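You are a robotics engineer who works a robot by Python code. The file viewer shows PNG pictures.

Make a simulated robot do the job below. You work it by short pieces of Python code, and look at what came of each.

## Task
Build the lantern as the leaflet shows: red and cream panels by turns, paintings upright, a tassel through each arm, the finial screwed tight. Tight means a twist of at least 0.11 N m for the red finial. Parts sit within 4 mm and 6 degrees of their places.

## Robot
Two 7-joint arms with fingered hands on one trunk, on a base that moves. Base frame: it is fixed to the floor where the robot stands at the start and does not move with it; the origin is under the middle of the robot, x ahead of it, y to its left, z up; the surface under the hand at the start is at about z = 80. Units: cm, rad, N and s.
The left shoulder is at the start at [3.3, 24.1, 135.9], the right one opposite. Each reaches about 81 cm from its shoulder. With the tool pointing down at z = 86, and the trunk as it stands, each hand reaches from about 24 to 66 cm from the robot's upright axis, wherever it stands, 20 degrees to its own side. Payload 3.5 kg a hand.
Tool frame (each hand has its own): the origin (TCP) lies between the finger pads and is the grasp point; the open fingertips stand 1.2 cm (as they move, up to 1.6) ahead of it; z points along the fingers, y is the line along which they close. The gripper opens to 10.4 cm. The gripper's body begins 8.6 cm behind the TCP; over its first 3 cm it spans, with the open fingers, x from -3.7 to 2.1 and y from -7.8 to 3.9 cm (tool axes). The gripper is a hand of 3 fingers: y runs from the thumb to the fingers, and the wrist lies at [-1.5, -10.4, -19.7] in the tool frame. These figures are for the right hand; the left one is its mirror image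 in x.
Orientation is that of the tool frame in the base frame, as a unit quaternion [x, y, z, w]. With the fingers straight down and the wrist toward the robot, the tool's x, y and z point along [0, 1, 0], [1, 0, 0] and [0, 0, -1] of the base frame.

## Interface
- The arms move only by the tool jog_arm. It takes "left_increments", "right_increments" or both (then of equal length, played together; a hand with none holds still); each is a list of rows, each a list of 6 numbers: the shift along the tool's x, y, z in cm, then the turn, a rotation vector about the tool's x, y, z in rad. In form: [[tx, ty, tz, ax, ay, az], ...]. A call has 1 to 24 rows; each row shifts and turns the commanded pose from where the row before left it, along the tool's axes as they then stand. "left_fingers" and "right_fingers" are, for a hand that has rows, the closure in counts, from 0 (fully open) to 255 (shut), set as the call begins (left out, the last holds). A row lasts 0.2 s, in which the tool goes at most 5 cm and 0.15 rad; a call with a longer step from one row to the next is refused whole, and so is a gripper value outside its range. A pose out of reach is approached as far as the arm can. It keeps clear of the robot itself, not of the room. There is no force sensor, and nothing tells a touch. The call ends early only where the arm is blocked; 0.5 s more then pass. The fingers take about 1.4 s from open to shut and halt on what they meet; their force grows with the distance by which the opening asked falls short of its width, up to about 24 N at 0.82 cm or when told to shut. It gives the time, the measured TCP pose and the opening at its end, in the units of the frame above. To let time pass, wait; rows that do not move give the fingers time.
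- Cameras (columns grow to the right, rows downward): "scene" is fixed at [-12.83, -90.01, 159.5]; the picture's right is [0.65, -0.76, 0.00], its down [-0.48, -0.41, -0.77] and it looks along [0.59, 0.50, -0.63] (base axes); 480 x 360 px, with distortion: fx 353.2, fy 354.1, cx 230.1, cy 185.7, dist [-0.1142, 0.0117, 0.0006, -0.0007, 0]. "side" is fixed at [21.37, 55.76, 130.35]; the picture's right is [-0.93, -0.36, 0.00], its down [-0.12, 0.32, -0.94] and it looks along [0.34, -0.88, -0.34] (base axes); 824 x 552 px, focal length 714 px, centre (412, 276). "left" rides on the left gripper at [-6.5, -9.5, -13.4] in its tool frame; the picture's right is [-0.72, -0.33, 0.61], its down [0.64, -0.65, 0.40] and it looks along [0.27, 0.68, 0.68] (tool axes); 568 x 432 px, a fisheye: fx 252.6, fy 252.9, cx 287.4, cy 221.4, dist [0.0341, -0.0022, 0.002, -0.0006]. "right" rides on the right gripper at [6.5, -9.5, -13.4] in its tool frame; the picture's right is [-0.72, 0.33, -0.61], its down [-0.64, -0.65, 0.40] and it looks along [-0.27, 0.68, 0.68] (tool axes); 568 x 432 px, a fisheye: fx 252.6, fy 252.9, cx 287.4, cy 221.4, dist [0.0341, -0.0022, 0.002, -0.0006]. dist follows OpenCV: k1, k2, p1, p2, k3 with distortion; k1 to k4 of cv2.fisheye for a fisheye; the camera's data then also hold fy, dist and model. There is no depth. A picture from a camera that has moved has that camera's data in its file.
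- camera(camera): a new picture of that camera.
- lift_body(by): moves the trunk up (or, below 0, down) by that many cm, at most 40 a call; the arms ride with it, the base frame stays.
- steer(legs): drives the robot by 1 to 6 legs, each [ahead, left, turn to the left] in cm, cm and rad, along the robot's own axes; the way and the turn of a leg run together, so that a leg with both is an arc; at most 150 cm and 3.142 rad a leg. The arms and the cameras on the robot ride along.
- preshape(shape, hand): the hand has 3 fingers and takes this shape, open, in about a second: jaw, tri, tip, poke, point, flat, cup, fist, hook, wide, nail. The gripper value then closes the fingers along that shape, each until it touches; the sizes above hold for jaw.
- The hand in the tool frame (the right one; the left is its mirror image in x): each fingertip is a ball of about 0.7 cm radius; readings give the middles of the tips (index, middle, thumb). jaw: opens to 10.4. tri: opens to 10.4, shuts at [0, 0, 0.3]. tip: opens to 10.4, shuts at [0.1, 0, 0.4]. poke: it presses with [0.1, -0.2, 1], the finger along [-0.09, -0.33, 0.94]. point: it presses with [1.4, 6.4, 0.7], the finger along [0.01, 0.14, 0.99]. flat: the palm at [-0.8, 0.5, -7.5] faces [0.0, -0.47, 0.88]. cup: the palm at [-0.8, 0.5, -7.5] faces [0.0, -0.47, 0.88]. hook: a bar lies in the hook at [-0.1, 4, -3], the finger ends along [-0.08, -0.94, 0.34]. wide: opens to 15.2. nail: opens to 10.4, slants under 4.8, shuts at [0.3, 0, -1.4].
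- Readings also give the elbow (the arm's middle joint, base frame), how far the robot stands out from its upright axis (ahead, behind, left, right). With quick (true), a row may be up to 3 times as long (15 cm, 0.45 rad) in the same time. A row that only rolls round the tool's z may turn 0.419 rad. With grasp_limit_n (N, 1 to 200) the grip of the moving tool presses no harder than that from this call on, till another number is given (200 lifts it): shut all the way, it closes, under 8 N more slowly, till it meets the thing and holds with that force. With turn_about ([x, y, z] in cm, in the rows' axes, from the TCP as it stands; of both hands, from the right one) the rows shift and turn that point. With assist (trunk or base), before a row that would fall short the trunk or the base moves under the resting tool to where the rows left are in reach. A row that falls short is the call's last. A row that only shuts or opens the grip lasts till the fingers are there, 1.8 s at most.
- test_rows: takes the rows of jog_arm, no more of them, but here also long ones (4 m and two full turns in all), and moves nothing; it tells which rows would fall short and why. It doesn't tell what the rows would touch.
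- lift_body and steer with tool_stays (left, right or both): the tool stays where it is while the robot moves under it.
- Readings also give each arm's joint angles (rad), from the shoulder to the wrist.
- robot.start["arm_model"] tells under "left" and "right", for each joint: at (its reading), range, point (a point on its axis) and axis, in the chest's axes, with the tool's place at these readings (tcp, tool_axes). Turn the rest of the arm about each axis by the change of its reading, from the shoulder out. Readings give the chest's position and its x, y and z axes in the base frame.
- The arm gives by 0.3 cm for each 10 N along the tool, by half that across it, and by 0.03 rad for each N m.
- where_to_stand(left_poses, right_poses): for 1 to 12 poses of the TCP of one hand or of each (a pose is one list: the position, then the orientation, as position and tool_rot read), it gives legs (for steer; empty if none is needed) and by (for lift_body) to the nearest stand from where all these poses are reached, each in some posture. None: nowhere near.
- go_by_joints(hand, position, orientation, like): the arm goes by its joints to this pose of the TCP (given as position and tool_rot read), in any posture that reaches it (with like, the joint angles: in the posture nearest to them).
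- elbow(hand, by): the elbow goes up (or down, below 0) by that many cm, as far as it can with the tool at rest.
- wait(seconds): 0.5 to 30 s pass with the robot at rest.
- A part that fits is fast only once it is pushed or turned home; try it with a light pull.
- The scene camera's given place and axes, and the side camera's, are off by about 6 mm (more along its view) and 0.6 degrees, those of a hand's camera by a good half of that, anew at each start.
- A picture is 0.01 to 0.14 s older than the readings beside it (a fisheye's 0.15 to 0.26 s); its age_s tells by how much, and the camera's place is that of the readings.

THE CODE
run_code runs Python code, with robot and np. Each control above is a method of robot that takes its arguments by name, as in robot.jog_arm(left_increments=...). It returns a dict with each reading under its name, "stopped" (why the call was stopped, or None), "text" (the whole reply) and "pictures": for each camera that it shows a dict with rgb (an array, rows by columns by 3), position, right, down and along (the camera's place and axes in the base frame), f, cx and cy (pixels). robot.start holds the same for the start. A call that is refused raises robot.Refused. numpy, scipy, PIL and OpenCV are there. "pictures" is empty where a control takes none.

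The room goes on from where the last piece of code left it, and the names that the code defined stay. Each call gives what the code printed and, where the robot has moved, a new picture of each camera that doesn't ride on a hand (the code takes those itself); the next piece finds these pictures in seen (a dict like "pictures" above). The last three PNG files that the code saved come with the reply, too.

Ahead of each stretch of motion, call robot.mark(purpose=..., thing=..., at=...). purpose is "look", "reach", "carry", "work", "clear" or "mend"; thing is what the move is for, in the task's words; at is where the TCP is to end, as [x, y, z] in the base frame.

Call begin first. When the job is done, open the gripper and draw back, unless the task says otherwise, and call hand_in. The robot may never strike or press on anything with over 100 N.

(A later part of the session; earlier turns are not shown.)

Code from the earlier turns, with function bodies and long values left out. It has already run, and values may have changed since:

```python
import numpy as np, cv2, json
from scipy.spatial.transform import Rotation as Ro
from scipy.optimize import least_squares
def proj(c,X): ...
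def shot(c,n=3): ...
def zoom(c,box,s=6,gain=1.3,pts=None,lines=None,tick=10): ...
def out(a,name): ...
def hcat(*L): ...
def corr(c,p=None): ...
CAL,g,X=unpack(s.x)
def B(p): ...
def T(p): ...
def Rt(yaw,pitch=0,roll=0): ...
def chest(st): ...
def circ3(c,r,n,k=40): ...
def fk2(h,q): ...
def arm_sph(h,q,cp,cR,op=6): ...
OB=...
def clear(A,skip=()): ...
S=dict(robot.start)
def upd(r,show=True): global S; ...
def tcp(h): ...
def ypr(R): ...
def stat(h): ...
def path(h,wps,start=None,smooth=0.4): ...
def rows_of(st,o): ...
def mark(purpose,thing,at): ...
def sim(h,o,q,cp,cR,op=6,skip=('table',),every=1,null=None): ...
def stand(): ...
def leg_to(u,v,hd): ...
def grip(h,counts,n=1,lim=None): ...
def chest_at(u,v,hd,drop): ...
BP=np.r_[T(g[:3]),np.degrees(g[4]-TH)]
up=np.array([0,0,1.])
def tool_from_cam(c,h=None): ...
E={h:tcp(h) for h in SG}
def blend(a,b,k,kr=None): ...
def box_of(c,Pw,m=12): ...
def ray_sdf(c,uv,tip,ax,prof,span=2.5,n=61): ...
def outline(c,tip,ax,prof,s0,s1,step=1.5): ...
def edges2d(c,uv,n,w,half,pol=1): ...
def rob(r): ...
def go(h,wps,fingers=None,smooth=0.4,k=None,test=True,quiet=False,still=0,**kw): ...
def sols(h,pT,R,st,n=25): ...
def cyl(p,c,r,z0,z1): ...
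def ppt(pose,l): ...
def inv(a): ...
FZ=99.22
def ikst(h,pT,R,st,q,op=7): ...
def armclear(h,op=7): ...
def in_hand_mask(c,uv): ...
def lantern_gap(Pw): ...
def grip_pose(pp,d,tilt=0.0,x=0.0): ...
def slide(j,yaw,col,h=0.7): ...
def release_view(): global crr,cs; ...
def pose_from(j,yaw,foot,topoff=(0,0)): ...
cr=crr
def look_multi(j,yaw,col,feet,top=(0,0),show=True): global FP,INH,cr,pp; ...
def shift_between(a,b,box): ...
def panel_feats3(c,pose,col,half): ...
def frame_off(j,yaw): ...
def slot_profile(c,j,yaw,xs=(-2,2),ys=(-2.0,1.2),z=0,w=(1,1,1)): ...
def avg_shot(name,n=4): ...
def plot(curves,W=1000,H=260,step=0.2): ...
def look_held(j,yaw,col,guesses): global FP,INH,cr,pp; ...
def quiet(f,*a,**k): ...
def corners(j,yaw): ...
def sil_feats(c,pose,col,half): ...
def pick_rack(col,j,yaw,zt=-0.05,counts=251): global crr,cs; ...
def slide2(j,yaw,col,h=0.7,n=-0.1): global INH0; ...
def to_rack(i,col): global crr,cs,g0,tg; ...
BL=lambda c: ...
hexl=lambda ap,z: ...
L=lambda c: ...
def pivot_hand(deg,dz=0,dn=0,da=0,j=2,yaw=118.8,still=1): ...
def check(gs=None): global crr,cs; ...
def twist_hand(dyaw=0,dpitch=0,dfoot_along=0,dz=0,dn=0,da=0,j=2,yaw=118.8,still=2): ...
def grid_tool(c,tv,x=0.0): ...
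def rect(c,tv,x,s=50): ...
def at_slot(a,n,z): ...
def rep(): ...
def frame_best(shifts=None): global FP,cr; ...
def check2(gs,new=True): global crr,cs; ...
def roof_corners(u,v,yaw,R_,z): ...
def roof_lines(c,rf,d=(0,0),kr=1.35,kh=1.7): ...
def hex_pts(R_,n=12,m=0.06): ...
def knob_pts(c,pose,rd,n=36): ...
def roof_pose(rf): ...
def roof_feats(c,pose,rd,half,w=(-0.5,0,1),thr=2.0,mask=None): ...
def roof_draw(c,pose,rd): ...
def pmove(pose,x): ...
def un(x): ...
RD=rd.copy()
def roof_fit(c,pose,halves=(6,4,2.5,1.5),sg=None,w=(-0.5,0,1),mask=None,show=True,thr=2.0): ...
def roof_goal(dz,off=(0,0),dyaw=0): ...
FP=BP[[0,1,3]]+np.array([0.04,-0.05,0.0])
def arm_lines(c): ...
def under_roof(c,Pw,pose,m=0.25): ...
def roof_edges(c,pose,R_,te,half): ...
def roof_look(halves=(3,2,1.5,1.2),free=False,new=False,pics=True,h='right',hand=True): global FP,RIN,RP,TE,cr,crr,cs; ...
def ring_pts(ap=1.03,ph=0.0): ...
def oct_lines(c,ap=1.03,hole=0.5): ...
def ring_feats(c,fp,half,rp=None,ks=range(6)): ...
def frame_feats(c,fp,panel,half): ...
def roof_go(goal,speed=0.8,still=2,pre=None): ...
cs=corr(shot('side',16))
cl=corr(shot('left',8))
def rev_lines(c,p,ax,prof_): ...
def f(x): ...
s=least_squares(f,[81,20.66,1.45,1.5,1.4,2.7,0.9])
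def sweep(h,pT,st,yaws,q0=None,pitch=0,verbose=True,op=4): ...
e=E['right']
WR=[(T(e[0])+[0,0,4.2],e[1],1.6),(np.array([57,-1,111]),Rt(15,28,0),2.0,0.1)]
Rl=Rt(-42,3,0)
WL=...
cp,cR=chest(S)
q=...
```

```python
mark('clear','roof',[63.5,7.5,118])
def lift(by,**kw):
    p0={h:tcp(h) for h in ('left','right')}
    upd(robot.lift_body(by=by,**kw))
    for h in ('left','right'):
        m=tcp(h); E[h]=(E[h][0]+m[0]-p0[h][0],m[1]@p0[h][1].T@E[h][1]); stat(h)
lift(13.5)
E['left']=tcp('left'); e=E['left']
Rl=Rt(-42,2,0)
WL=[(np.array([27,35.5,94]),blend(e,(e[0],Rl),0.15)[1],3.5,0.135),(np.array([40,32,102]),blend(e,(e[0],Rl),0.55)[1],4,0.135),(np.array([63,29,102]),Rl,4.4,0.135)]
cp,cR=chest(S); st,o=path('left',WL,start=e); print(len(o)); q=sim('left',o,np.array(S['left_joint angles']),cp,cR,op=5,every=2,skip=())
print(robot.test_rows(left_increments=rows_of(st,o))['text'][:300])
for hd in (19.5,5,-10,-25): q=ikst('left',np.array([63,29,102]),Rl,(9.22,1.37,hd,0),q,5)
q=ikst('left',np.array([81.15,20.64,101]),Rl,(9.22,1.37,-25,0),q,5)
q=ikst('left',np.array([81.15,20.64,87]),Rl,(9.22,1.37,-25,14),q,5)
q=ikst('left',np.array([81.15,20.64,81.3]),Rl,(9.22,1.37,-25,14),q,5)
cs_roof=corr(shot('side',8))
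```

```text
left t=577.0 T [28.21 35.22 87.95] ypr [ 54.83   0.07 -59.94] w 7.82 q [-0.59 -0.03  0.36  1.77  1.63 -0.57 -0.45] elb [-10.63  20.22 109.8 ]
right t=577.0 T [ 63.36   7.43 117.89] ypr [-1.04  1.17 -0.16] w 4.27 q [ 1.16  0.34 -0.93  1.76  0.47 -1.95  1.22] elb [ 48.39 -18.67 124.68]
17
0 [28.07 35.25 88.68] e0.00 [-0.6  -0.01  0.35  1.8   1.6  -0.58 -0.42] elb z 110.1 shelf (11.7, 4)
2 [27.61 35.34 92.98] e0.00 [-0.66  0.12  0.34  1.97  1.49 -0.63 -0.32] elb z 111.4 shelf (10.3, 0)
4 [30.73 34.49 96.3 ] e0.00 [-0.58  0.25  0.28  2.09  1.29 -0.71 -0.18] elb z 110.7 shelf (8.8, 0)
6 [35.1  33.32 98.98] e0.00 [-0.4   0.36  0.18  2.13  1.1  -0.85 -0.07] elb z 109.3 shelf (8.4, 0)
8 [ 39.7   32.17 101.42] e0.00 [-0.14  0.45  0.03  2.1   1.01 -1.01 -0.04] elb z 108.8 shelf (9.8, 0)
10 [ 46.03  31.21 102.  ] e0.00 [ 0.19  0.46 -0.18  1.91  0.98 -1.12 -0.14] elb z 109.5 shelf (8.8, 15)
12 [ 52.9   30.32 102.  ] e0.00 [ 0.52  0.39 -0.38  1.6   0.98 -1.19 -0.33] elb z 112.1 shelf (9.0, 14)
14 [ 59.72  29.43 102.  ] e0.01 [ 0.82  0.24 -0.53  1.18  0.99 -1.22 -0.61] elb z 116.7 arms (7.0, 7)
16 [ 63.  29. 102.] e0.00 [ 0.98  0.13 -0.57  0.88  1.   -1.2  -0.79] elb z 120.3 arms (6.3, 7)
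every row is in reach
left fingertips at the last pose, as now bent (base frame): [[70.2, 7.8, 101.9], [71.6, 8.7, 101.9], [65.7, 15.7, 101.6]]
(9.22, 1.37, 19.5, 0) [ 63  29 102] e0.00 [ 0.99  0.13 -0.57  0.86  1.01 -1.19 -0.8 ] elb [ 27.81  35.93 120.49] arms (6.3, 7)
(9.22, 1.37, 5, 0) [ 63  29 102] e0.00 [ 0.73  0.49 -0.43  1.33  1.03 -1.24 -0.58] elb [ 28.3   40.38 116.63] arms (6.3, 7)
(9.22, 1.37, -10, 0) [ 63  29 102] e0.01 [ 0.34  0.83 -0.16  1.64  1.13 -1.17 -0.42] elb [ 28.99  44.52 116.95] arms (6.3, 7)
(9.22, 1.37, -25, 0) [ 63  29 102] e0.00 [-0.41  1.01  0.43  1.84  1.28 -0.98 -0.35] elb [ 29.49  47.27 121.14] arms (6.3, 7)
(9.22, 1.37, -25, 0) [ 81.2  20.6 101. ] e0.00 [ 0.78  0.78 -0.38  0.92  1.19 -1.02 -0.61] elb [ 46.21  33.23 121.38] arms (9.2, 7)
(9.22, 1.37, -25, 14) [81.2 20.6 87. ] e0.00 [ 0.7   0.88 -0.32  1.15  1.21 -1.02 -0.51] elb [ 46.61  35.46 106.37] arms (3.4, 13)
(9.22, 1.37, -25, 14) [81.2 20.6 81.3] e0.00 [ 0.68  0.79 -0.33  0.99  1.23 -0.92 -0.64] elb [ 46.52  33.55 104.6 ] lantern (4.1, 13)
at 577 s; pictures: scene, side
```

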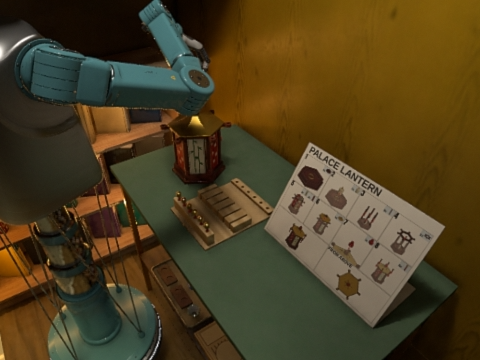

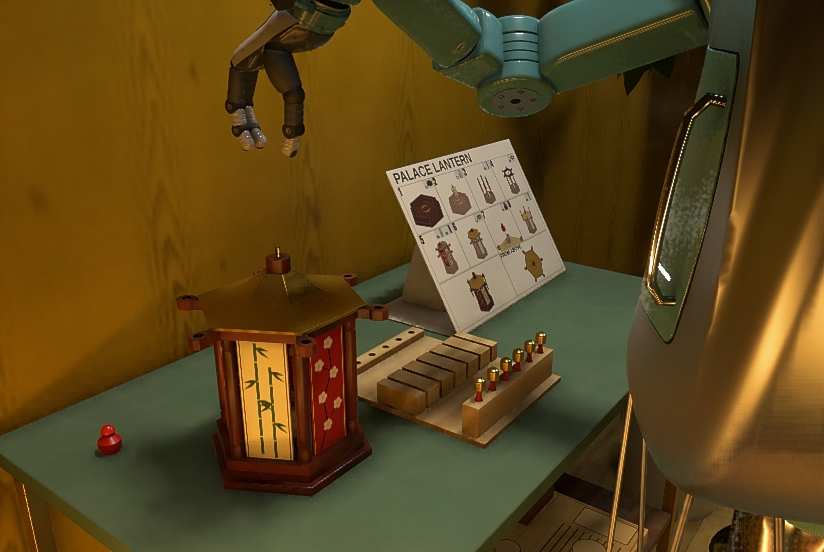

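```python
mark('reach','finial',[81.15,20.64,81.3])
Rl=Rt(-50,2,0); e=E['left']
WL=[(np.array([27,35.5,94]),blend(e,(e[0],Rl),0.15)[1],3.5,0.14),(np.array([40,32,102]),blend(e,(e[0],Rl),0.55)[1],4,0.14),(np.array([62,29,102]),Rl,4.4,0.14)]
go('left',WL,fingers=145)
print(leg_to(9.25,1.4,-26))
p0=tcp('left')
upd(robot.steer(legs=[leg_to(9.25,1.4,-26)],tool_stays='left'))
print(stand()); stat('left'); stat('right'); print(armclear('left',5),armclear('right',5))
```

```text
left t=580.8 aim [ 62.  29. 102.] read-aim [-0.11  0.07  0.08] [-0.14 -0.23  0.08] w 4.49 q [ 1.02  0.17 -0.66  0.85  1.16 -1.23 -0.93] elb [ 27.92  37.32 120.87]
[0.03021185383516889, 0.0363071566717809, -0.7948396640656807]
[  9.39   1.4  -26.12]
left t=587.5 T [ 62.12  28.84 102.04] ypr [-50.14   2.42  -0.18] w 4.49 q [-0.49  1.    0.51  1.83  1.42 -1.   -0.55] elb [ 29.38  47.81 121.87]
right t=587.5 T [ 51.38 -33.07 118.15] ypr [-46.86   1.33   0.14] w 4.27 q [ 1.17  0.34 -0.93  1.76  0.47 -1.95  1.22] elb [ 22.42 -40.44 124.98]
{'leaf': (57.2, 5), 'wall': (30.0, 5), 'table': (21.0, 8), 'shelf': (9.2, 14), 'tassels': (39.2, 7), 'lantern': (8.2, 7), 'arms': (5.9, 7)} {'leaf': (26.5, 7), 'wall': (40.8, 5), 'table': (37.0, 12), 'shelf': (75.5, 21), 'tassels': (29.2, 12), 'lantern': (34.6, 12), 'arms': (33.4, 12)}
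at 588 s; pictures: scene, side
```

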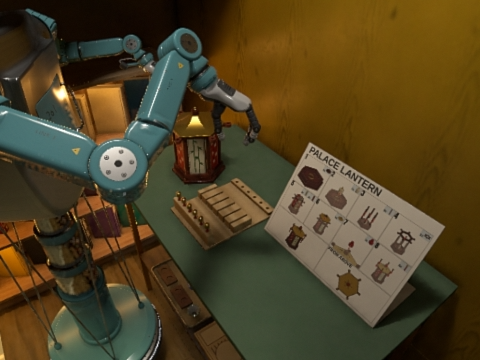

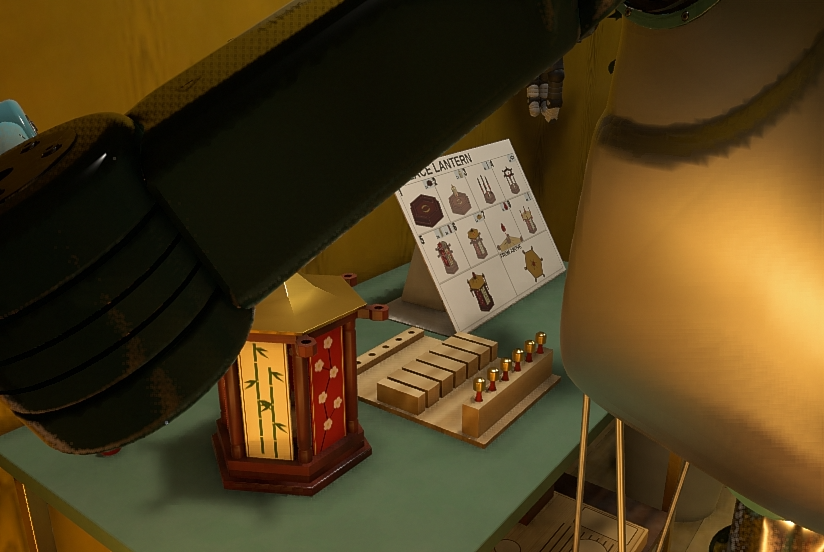

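```python
E['left']=tcp('left')
Rl=Rt(-52,2,0)
W=[(np.array([74,26.5,101.5]),Rl,4.5),(np.array([81.1,20.8,100.5]),Rl,4)]
cp,cR=chest(S); st,o=path('left',W,start=E['left']); q=sim('left',o,np.array(S['left_joint angles']),cp,cR,op=5,every=2,skip=())
go('left',W,still=1)
cl=corr(shot('left')); cs=corr(shot('side'))
FPROF=[(0,1.3),(1.47,1.38),(2.65,0.86)]
fp_=B([81.15,20.64,79.72])
out(hcat(zoom(cl,(0,0,568,432),1,1.5),zoom(cl,box_of(cl,fp_+up*1.5,22),12,1.4,lines=rev_lines(cl,fp_,up,FPROF))),'c.png'); cl_f1=cl
```

```text
0 [ 63.34  28.6  101.98] e0.00 [-0.43  1.04  0.44  1.78  1.44 -0.99 -0.56] elb z 121.9 arms (5.7, 7)
2 [ 70.86  27.05 101.63] e0.00 [ 0.11  1.12 -0.05  1.45  1.52 -0.98 -0.66] elb z 122.8 lantern (8.4, 7)
4 [ 78.01  23.28 100.93] e0.00 [ 0.62  0.91 -0.31  1.04  1.39 -1.08 -0.8 ] elb z 121.3 arms (7.9, 7)
6 [ 81.1  20.8 100.5] e0.00 [ 0.83  0.79 -0.38  0.79  1.33 -1.09 -0.9 ] elb z 122.1 arms (8.6, 7)
left t=589.3 aim [ 81.1  20.8 100.5] read-aim [-0.27  0.14  0.06] [ 0.04  0.21 -0.26] w 4.49 q [ 0.81  0.78 -0.33  0.81  1.29 -1.11 -0.9 ] elb [ 47.41  32.23 121.71]
at 589 s; pictures: scene, side, c.png
```

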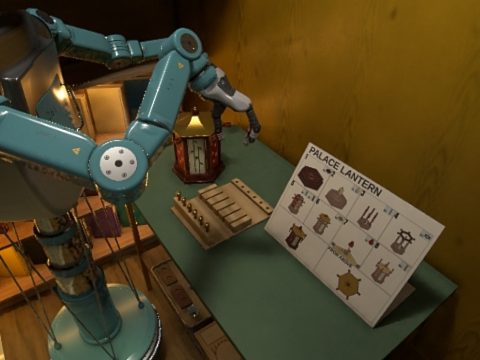

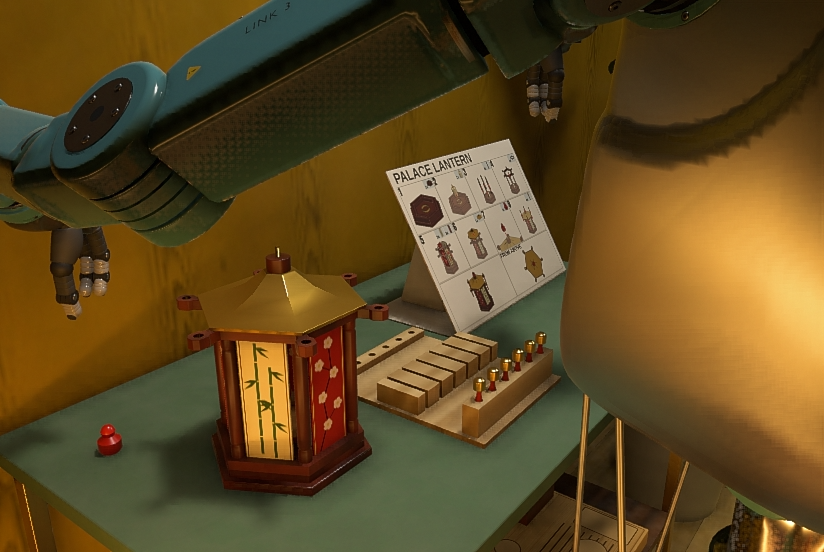

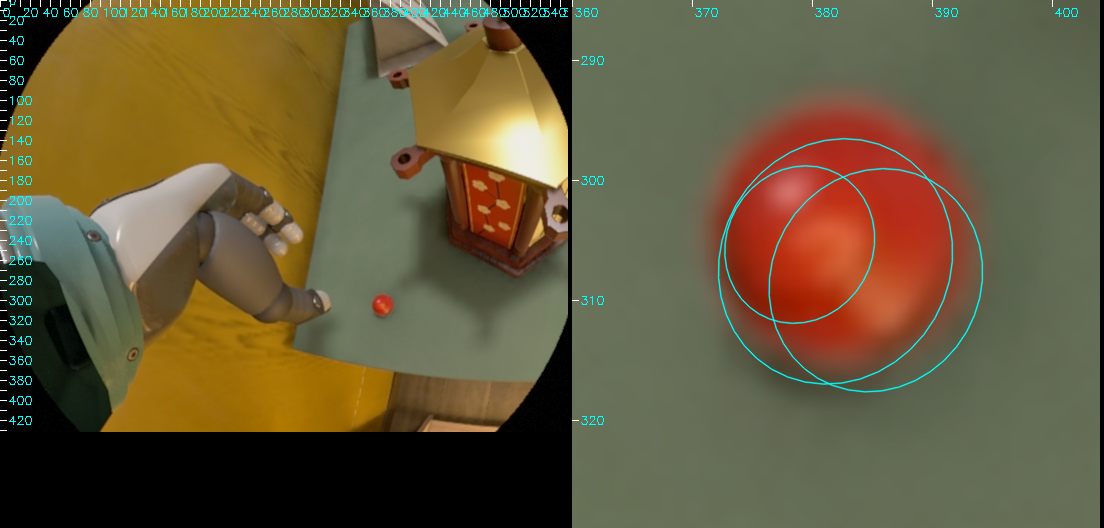

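```python
E['right']=tcp('right')
lift(-14)
print(armclear('left',5),armclear('right',5))
cl=corr(shot('left',4)); cs=corr(shot('side'))
out(hcat(zoom(cl,(200,150,420,370),3,1.5),zoom(cl,box_of(cl,fp_+up*1.5,28),10,1.4,lines=rev_lines(cl,fp_,up,FPROF))),'c.png')
```

```text
left t=591.5 T [80.97 20.86 86.41] ypr [-52.03   2.11   0.04] w 4.49 q [ 0.7   0.77 -0.09  1.03  1.18 -1.19 -0.83] elb [ 47.28  32.78 104.93]
right t=591.5 T [ 51.27 -32.97 104.21] ypr [-46.72   1.56   0.08] w 4.27 q [ 1.25  0.39 -0.97  1.89  0.52 -2.01  1.3 ] elb [ 24.33 -42.77 111.09]
{'leaf': (48.8, 5), 'wall': (11.2, 5), 'table': (5.5, 12), 'shelf': (15.9, 14), 'tassels': (37.5, 25), 'lantern': (6.3, 13), 'arms': (5.1, 13)} {'leaf': (19.7, 7), 'wall': (40.8, 5), 'table': (23.3, 12), 'shelf': (73.0, 21), 'tassels': (15.5, 12), 'lantern': (26.0, 13), 'arms': (25.5, 13)}
at 592 s; pictures: scene, side, c.png
```

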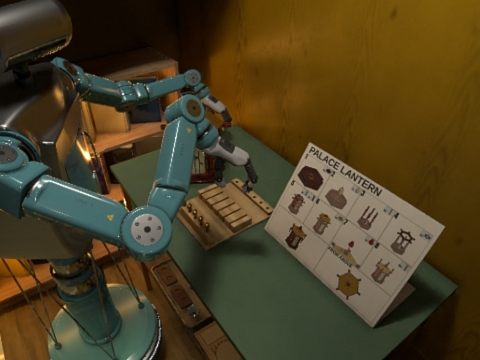

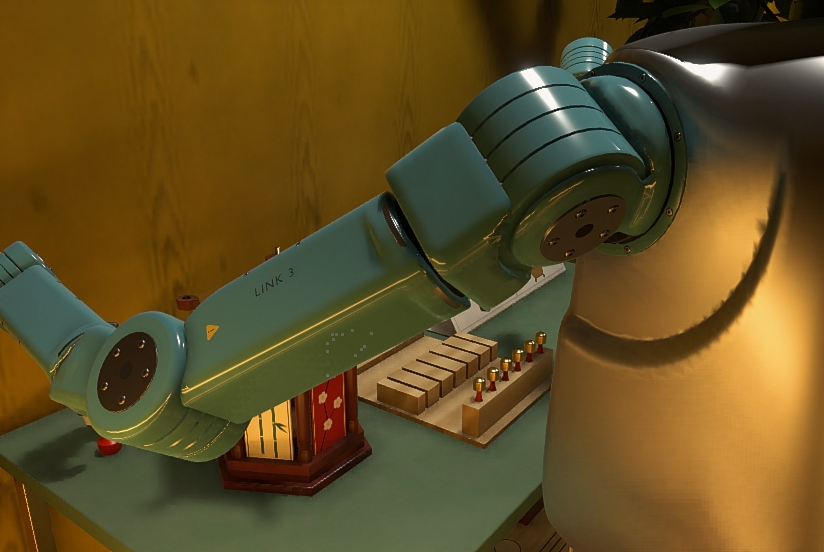

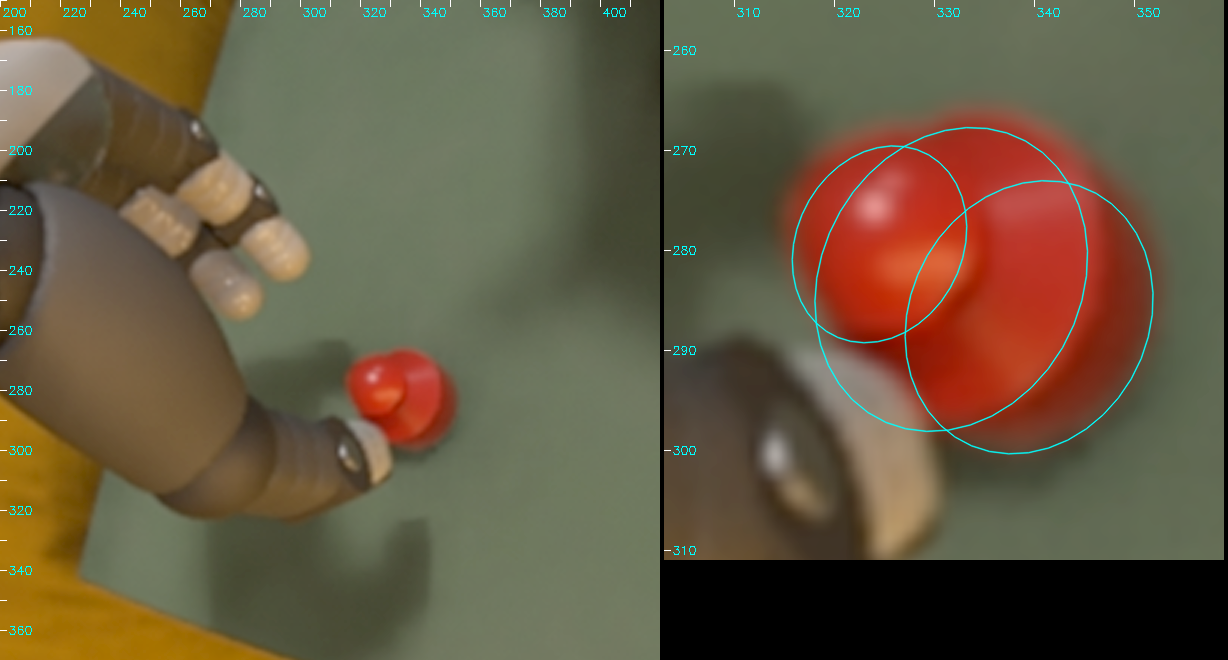

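```python
def fprof(d):
    r0,h1,zn,rn,zb,rb,zt=d
    dome=[(zb+(zt-zb)*np.sin(t),rb*np.cos(t)**1.1) for t in np.radians([0,20,40,60,78])]
    return [(0,0),(0,r0-0.08),(0.08,r0),(h1,r0),(zn,rn)]+dome+[(zt,0)]
FD_=np.array([1.38,1.47,2.15,0.6,2.65,0.86,3.55])
WRED=(-0.6,1,0)
def fin_edges(c,p,ax,pf,half,w=WRED,thr=4,srange=(0,4)):
    uv,n=outline(c,p,ax,pf,*srange,step=1.2); e,b=edges2d(c,uv,n,w,half,1); ok=b>thr
    return e[ok]
cams=[cs_roof,cl_f1,cl]; x=np.zeros(7+2+4); SG=np.r_[[.1,.1,.15,.1,.1,.08,.15],.3,.3,[.25]*4]
def un(x):
    p=fp_+B([x[7],x[8],0]); return fprof(FD_+x[:7]),[p,p+B([x[9],x[10],0]),p+B([x[11],x[12],0])]
for half in (4,2.5,1.5):
    pf,ps=un(x); ED=[fin_edges(c,p,up,pf,half) for c,p in zip(cams,ps)]
    ED[2]=ED[2][~((ED[2][:,0]<331)&(ED[2][:,1]>286))]
    def f(x):
        pf,ps=un(x); f.r=[ray_sdf(c,e,p,up,pf) for c,e,p in zip(cams,ED,ps)]; return np.r_[0.6*rob(np.concatenate(f.r)/0.05),x/SG]
    x=least_squares(f,x,x_scale=SG,diff_step=None,jac='3-point').x if False else least_squares(f,x+1e-9,jac=lambda x:np.stack([(f(x+d)-f(x-d))/0.04 for d in np.eye(len(x))*0.02],1),max_nfev=12).x
f(x); pf,ps=un(x); print(FD_+x[:7],x[7:],[(len(r),np.median(np.abs(r)).round(3)) for r in f.r]); FD_=FD_+x[:7]; FPF=pf; fin_l=ps[2]
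out(hcat(*[zoom(c,box_of(c,p+up*1.7,m),s_,1.3,pts=outline(c,p,up,pf,0,4,1.0)[0]) for c,p,m,s_ in zip(cams,ps,(22,16,24),(12,16,11))]),'c.png')
```

```text
[1.33 1.46 2.08 0.64 2.58 0.83 3.48] [ 0.02 -0.03  0.09 -0.27 -0.07 -0.11] [(74, np.float64(0.02)), (16, np.float64(0.028)), (42, np.float64(0.022))]
at 592 s; pictures: c.png
```

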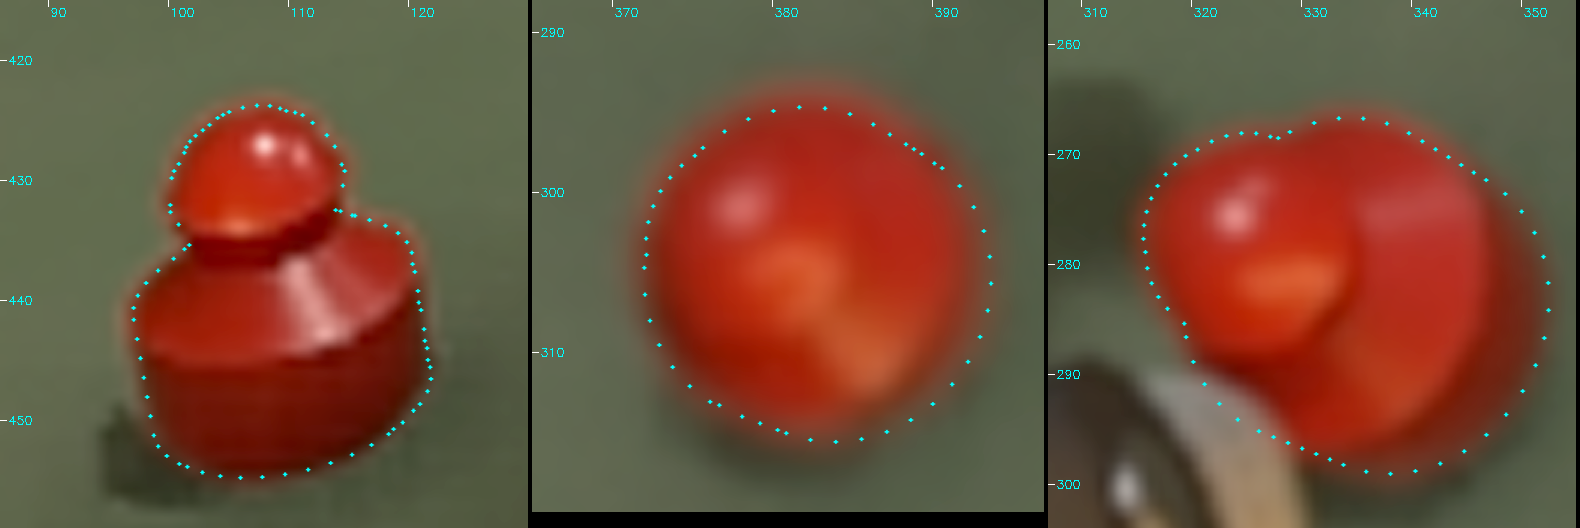

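```python
def fin_fit(c,p,ax,halves=(4,2.5,1.5),sp=(.3,.3,.15),sa=0.01,w=WRED,thr=4,mask=None,show=True):
    x=np.zeros(5); SG=np.r_[sp,sa,sa]
    un=lambda x:(p+B(x[:3]),(ax+B([x[3],x[4],0]))/np.linalg.norm(ax+B([x[3],x[4],0])))
    for half in halves:
        e=fin_edges(c,*un(x),FPF,half,w,thr)
        if mask is not None: e=e[mask(e)]
        def f(x): f.r=ray_sdf(c,e,*un(x),FPF); return np.r_[0.6*rob(f.r/0.05),x/SG]
        x=least_squares(f,x+1e-9,jac=lambda x:np.stack([(f(x+d)-f(x-d))/(2*d.max()) for d in np.diag([.02,.02,.02,.005,.005])],1),max_nfev=10).x
    f(x); fin_fit.e=e
    if show: print('finial',T(un(x)[0]),'tilt',np.degrees(T(un(x)[1])[:2]),'moved',x[:3],len(e),np.median(np.abs(f.r)).round(3))
    return un(x)
tv=tool_from_cam(cl); E['left']=tv
tg=fin_l+up*1.72-Rl[:,0]*0.17
go('left',[(T(tg)+[0,0,1.6],Rl,2.0),(T(tg),Rl,0.8)],smooth=0.2,still=1,k=0)
cl=corr(shot('left',4)); tv=tool_from_cam(cl)
fin_l,fax=fin_fit(cl,fin_l,up); print('finial foot in tool',ppt(inv(tv),fin_l),S['left_fingertips'])
out(zoom(cl,(230,200,350,330),7,1.4,pts=fin_fit.e,lines=rev_lines(cl,fin_l,fax,[FPF[i] for i in (2,3,5)])),'c.png')
```

```text
left t=592.8 aim [80.97 20.39 81.44] read-aim [-0.02  0.15 -0.12] [ 0.19  0.41 -0.15] w 4.49 q [ 0.71  0.7  -0.11  0.86  1.17 -1.1  -0.96] elb [ 47.55  31.09 104.15]
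finial [81.11 20.52 79.63] tilt [-0.13  0.14] moved [ 0.01  0.02 -0.09] 57 0.033
finial foot in tool [[ 0.17 -0.01  1.73]] [[-0.56, 2.86, 0.37], [1.1, 2.84, 0.39], [0.01, -2.98, 0.26]]
at 593 s; pictures: scene, side, c.png
```

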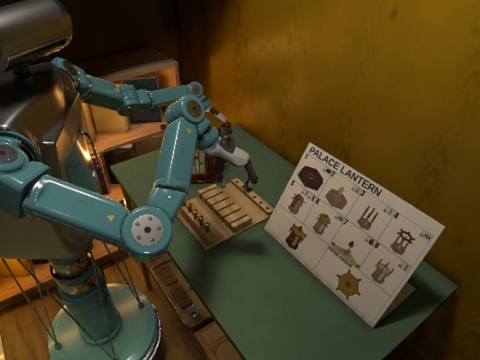

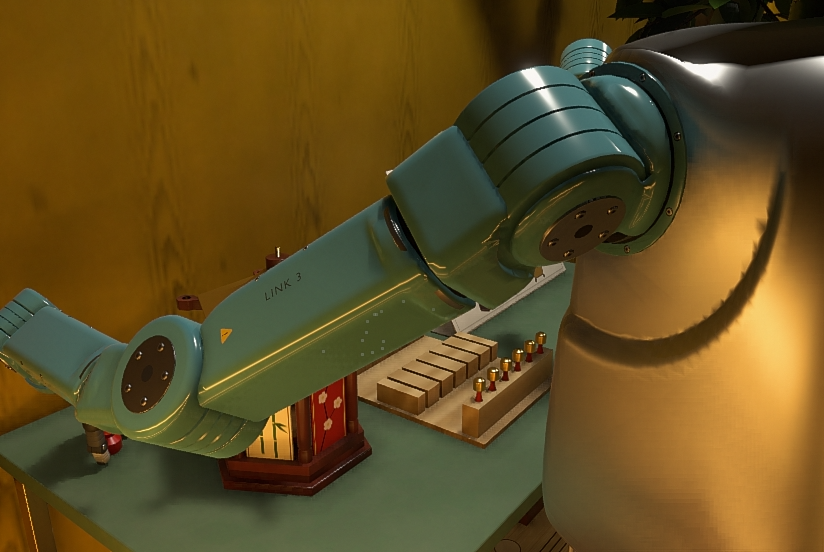

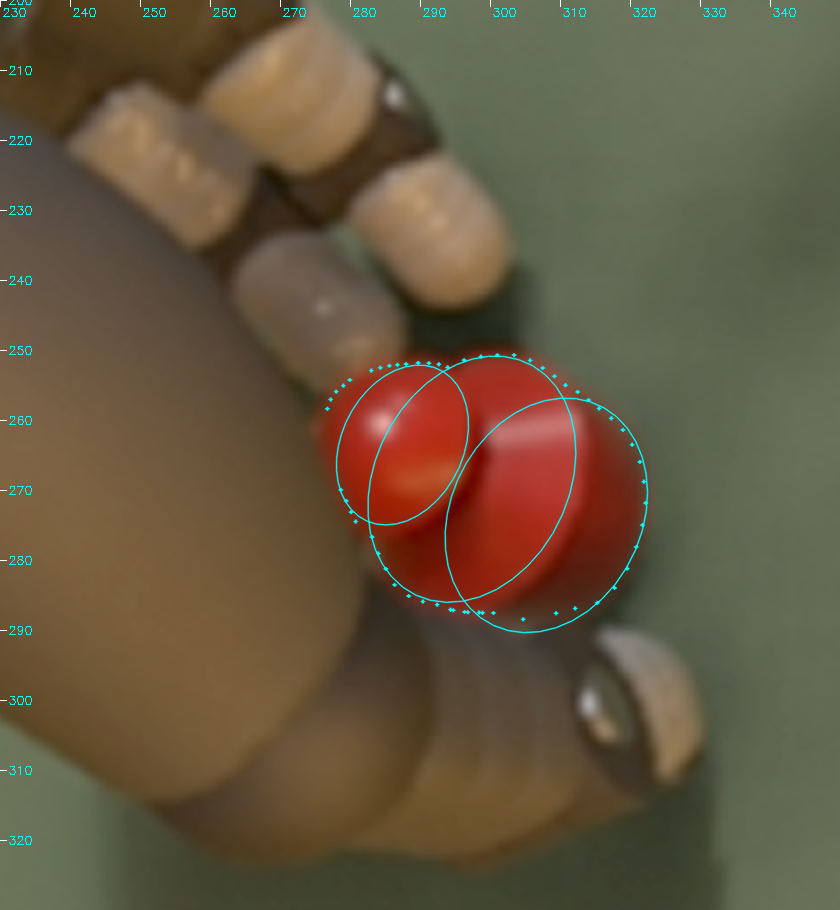

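```python
E['left']=tv
go('left',[(T(tv[0])-[0,0,0.1],tv[1],0.5)],smooth=0.01,k=0)
grip('left',211,n=2)
cl=corr(shot('left',4)); tv=tool_from_cam(cl)
fin_l,fax=fin_fit(cl,fin_l,up,sa=0.05); print('finial foot in tool',ppt(inv(tv),fin_l),'axis',tv[1].T@fax)
out(hcat(zoom(cl,(230,200,350,330),7,1.4,pts=fin_fit.e,lines=rev_lines(cl,fin_l,fax,[FPF[i] for i in (2,3,5)])),zoom(corr(shot('side')),(80,410,140,475),12,1.6)),'c.png')
```

```text
left t=593.3 aim [80.96 20.45 81.25] read-aim [0.01 0.09 0.04] [0.16 0.01 0.03] w 4.49 q [ 0.71  0.7  -0.11  0.86  1.17 -1.1  -0.96] elb [ 47.52  30.68 104.02]
left t=594.8 width 2.16 [[-0.71, 1.63, 0.28], [1.22, 1.9, 0.43], [-0.12, -1.55, 0.2]]
finial [81.14 20.5  79.63] tilt [-0.89 -1.4 ] moved [ 0.03 -0.02  0.  ] 12 0.02
finial foot in tool [[0.23 0.12 1.62]] axis [-0.03  0.04 -1.  ]
at 595 s; pictures: scene, side, c.png
```

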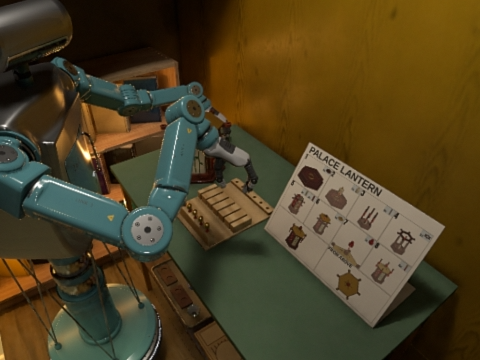

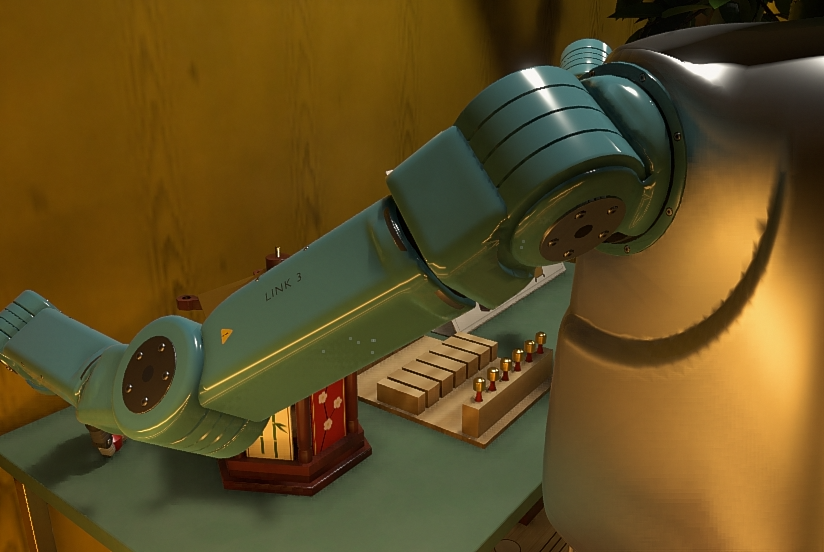

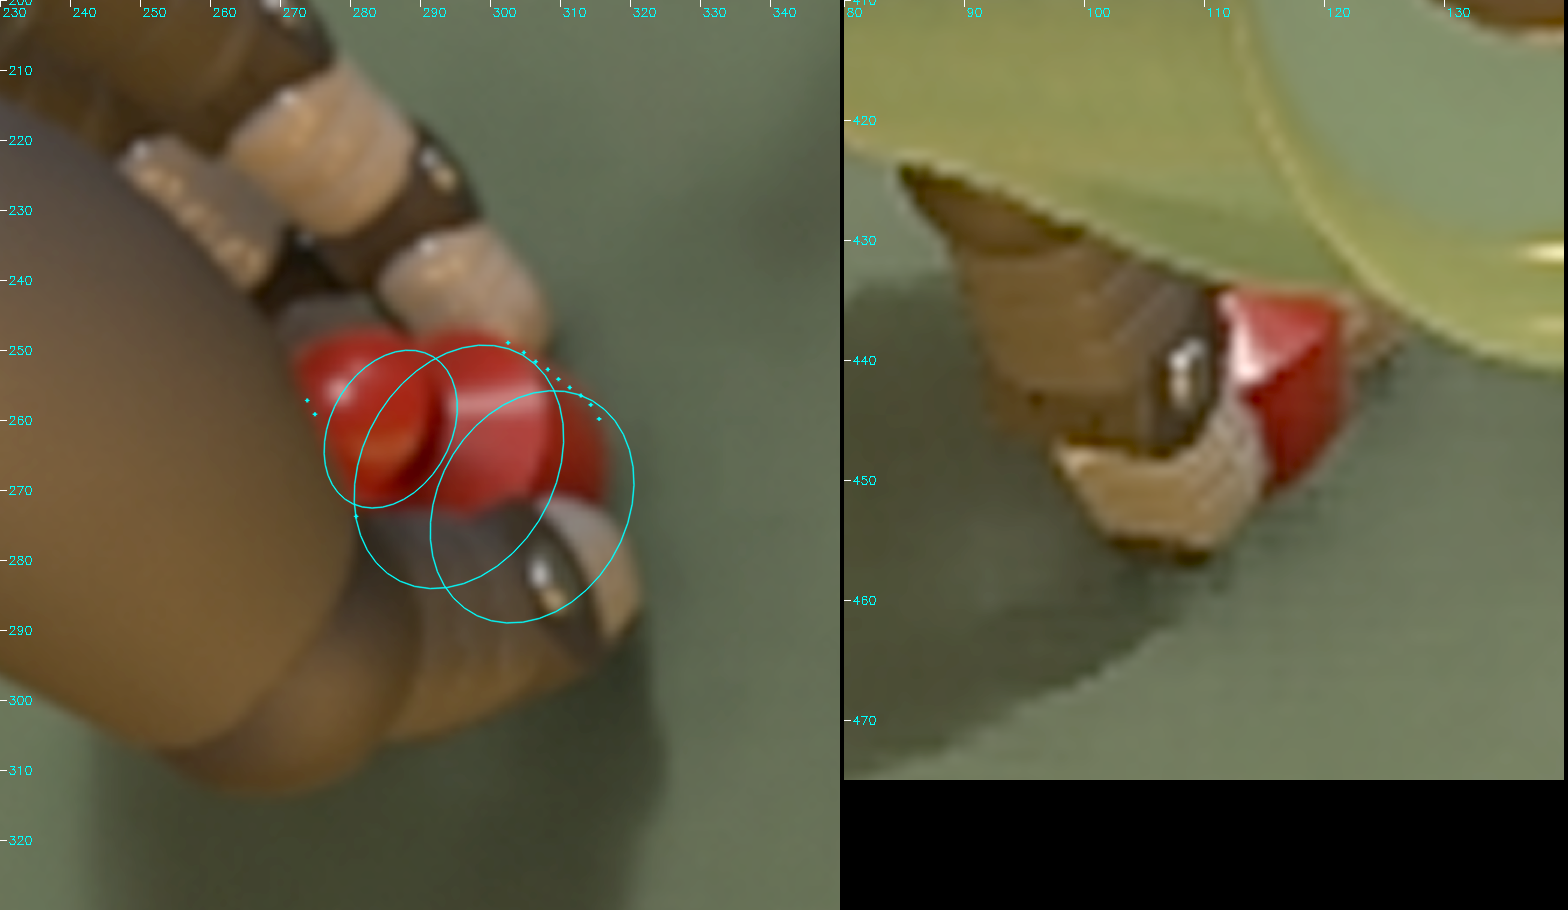

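```python
mark('carry','finial',[63.45,7.15,108.3])
FINH=(ppt(inv(tv),fin_l)[0],tv[1].T@up)
E['left']=tv
lift(14)
cl=corr(shot('left',6)); cs=corr(shot('side',6)); tv=tool_from_cam(cl)
p=ppt(tv,FINH[0]+[0.25,0.05,0])[0]; ax=tv[1]@FINH[1]
out(hcat(zoom(cl,(260,235,330,300),12,1.4,lines=rev_lines(cl,p,ax,[FPF[i] for i in (2,3,5)])),zoom(cs,box_of(cs,p+up*1.5,30),12,1.6,lines=rev_lines(cs,p,ax,[FPF[i] for i in (2,3,5)]))),'c.png'); print(S['left_fingertips'])
```

```text
left t=597.1 T [81.03 20.46 95.25] ypr [-52.25   1.84  -0.14] w 2.16 q [ 0.84  0.59 -0.    0.56  1.01 -1.1  -1.13] elb [ 48.07  28.06 120.48]
right t=597.1 T [ 51.43 -33.09 118.07] ypr [-46.86   1.31   0.03] w 4.27 q [ 1.04  0.24 -0.76  1.76  0.27 -2.01  1.05] elb [ 22.92 -37.88 121.61]
[[-0.55, 1.72, 0.44], [1.16, 1.85, 0.36], [-0.06, -1.63, 0.22]]
at 597 s; pictures: scene, side, c.png
```

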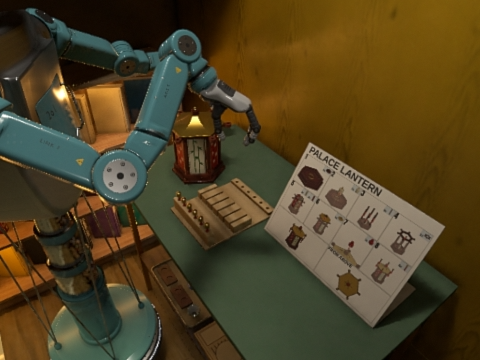

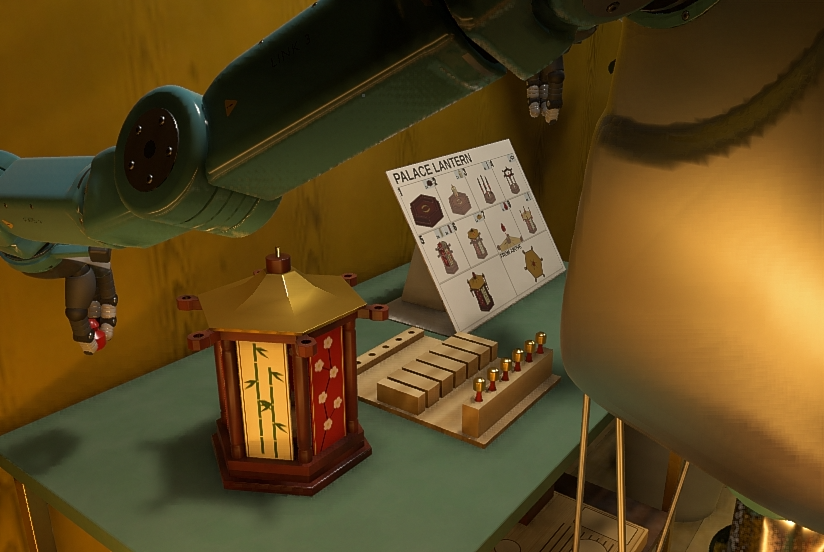

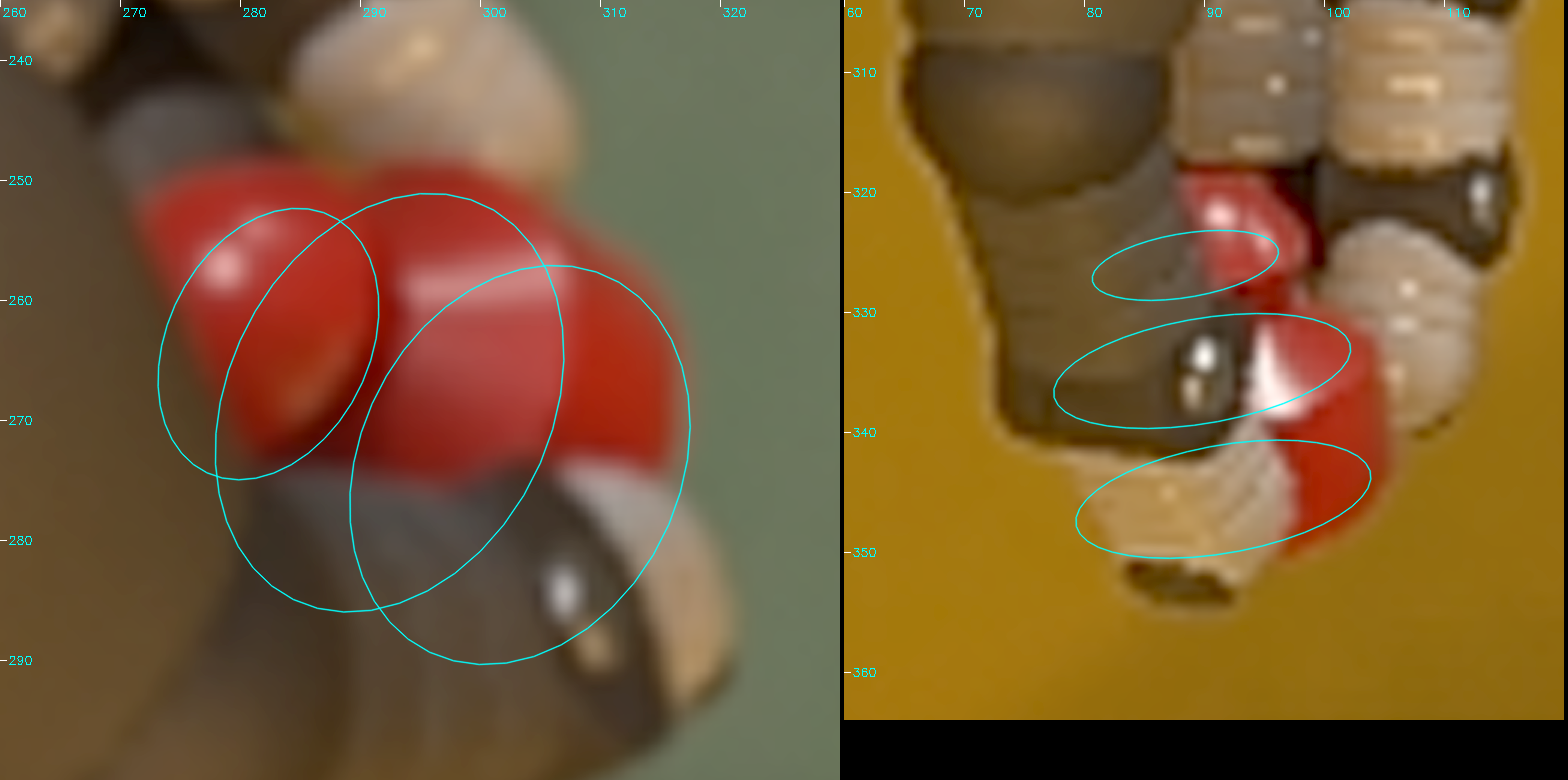

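```python
ST=np.array([FP[0]+0.01,FP[1]-0.02,FZ+0.39+RD[2]]); print('knob top',ST)
FINH=(np.array([0.35,0.25,1.6]),FINH[1])
def left_for(foot,yaw,fin=None,tilt=(0,0)):
    """tool pose that holds the finial upright with its foot at this place"""
    f,a=FINH if fin is None else fin
    R=Rt(yaw,2,0); aw=R@a; R=Ro.from_rotvec(np.cross(aw,up)).as_matrix()@R
    return B(foot)-R@f,R
g=left_for(ST+[0,0,2.2],35); print(T(g[0]),ypr(g[1]))
E['left']=tv
WL=[(np.array([79.5,20,104]),Rt(-46,2,0),3,0.14),(np.array([72,14,110.5]),Rt(-10,2,0),3,0.14),(T(g[0])+[0,0,0.8],g[1],3,0.14),(T(g[0]),g[1],0.8)]
E['right']=tcp('right')
Rs=Rt(42,45,0)
WR=[(np.array([53,-14,110]),Rt(5,28,0),4,0.13),(np.array([56.3,-0.7,103.6]),Rs,3.5,0.13)]
cp,cR=chest(S)
for h,W in (('right',WR),('left',WL)):
    st,o=path(h,W,start=E[h]); print(h,len(o)); q=sim(h,o,np.array(S[h+'_joint angles']),cp,cR,op=3,every=2,skip=())
    print(robot.test_rows(**{h+'_increments':rows_of(st,o)})['text'][:300])
```

```text
knob top [ 63.48   7.15 104.86]
[ 63.43   6.69 108.65] [35.    1.76 -0.13]
right 16
0 [ 51.48 -32.46 117.8 ] e0.00 [ 1.03  0.24 -0.77  1.78  0.27 -1.99  1.04] elb z 121.3 leaf (26.8, 7)
2 [ 51.8  -28.54 116.14] e0.00 [ 0.95  0.26 -0.84  1.91  0.24 -1.86  1.02] elb z 119.2 leaf (25.8, 7)
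4 [ 52.19 -23.86 114.17] e0.00 [ 0.87  0.29 -0.93  2.    0.18 -1.66  0.98] elb z 117.2 tassels (24.7, 12)
6 [ 52.57 -19.19 112.19] e0.00 [ 0.81  0.31 -1.04  2.04  0.1  -1.42  0.93] elb z 115.7 arms (19.9, 7)
8 [ 53.03 -14.52 110.19] e0.00 [ 0.76  0.33 -1.13  2.02  0.03 -1.15  0.88] elb z 114.6 arms (15.4, 7)
10 [ 54.03  -9.87 108.01] e0.00 [ 0.74  0.33 -1.21  1.9   0.02 -0.81  0.83] elb z 114.0 lantern (11.2, 7)
12 [ 55.18  -5.23 105.78] e0.00 [ 0.77  0.28 -1.29  1.71  0.04 -0.44  0.78] elb z 114.1 lantern (6.9, 12)
14 [ 56.14  -1.33 103.9 ] e0.00 [ 0.82  0.2  -1.39  1.47  0.08 -0.1   0.74] elb z 114.9 lantern (2.8, 12)
15 [ 56.3  -0.7 103.6] e0.00 [ 0.83  0.18 -1.4   1.43  0.08 -0.05  0.74] elb z 115.0 lantern (2.2, 12)
every row is in reach
right fingertips at the last pose, as now bent (base frame): [[55.8, -13.5, 105.4], [56.5, -15.1, 105.4], [52.4, -15.9, 101.4]]
left 17
0 [81.01 20.39 95.99] e0.00 [ 0.81  0.6  -0.    0.64  1.   -1.12 -1.07] elb z 119.8 arms (8.1, 5)
2 [ 80.13  20.16 100.65] e0.01 [ 0.69  0.65  0.02  0.97  0.97 -1.22 -0.8 ] elb z 118.4 arms (7.5, 7)
4 [ 78.21  18.96 105.05] e0.00 [ 0.57  0.68  0.04  1.31  0.87 -1.3  -0.43] elb z 117.1 arms (7.6, 7)
6 [ 75.08  16.47 107.83] e0.01 [ 0.47  0.65  0.04  1.65  0.63 -1.41  0.03] elb z 115.3 lantern (8.0, 12)
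8 [ 71.97  13.95 110.07] e0.00 [ 0.47  0.58 -0.02  1.87  0.38 -1.62  0.4 ] elb z 114.0 lantern (8.0, 12)
10 [ 69.04  11.48 110.14] e0.00 [ 0.49  0.47 -0.13  1.97  0.12 -1.81  0.67] elb z 112.7 lantern (4.5, 12)
12 [ 66.15   9.01 109.79] e0.00 [ 0.52  0.36 -0.25  1.99 -0.13 -2.    0.9 ] elb z 111.9 lantern (2.7, 12)
14 [ 63.78   6.99 109.23] e0.01 [ 0.49 -0.01 -0.12  1.96 -0.64 -2.01  0.76] elb z 109.9 lantern (2.2, 12)
16 [ 63.43   6.69 108.65] e0.00 [ 0.48 -0.04 -0.12  1.95 -0.67 -2.    0.79] elb z 109.7 lantern (1.6, 8)
every row is in reach
left fingertips at the last pose, as now bent (base frame): [[64.7, -9.8, 108.4], [64.3, -8.2, 108.4], [61.4, -10.4, 108.5]]
at 597 s; pictures: scene, side
```

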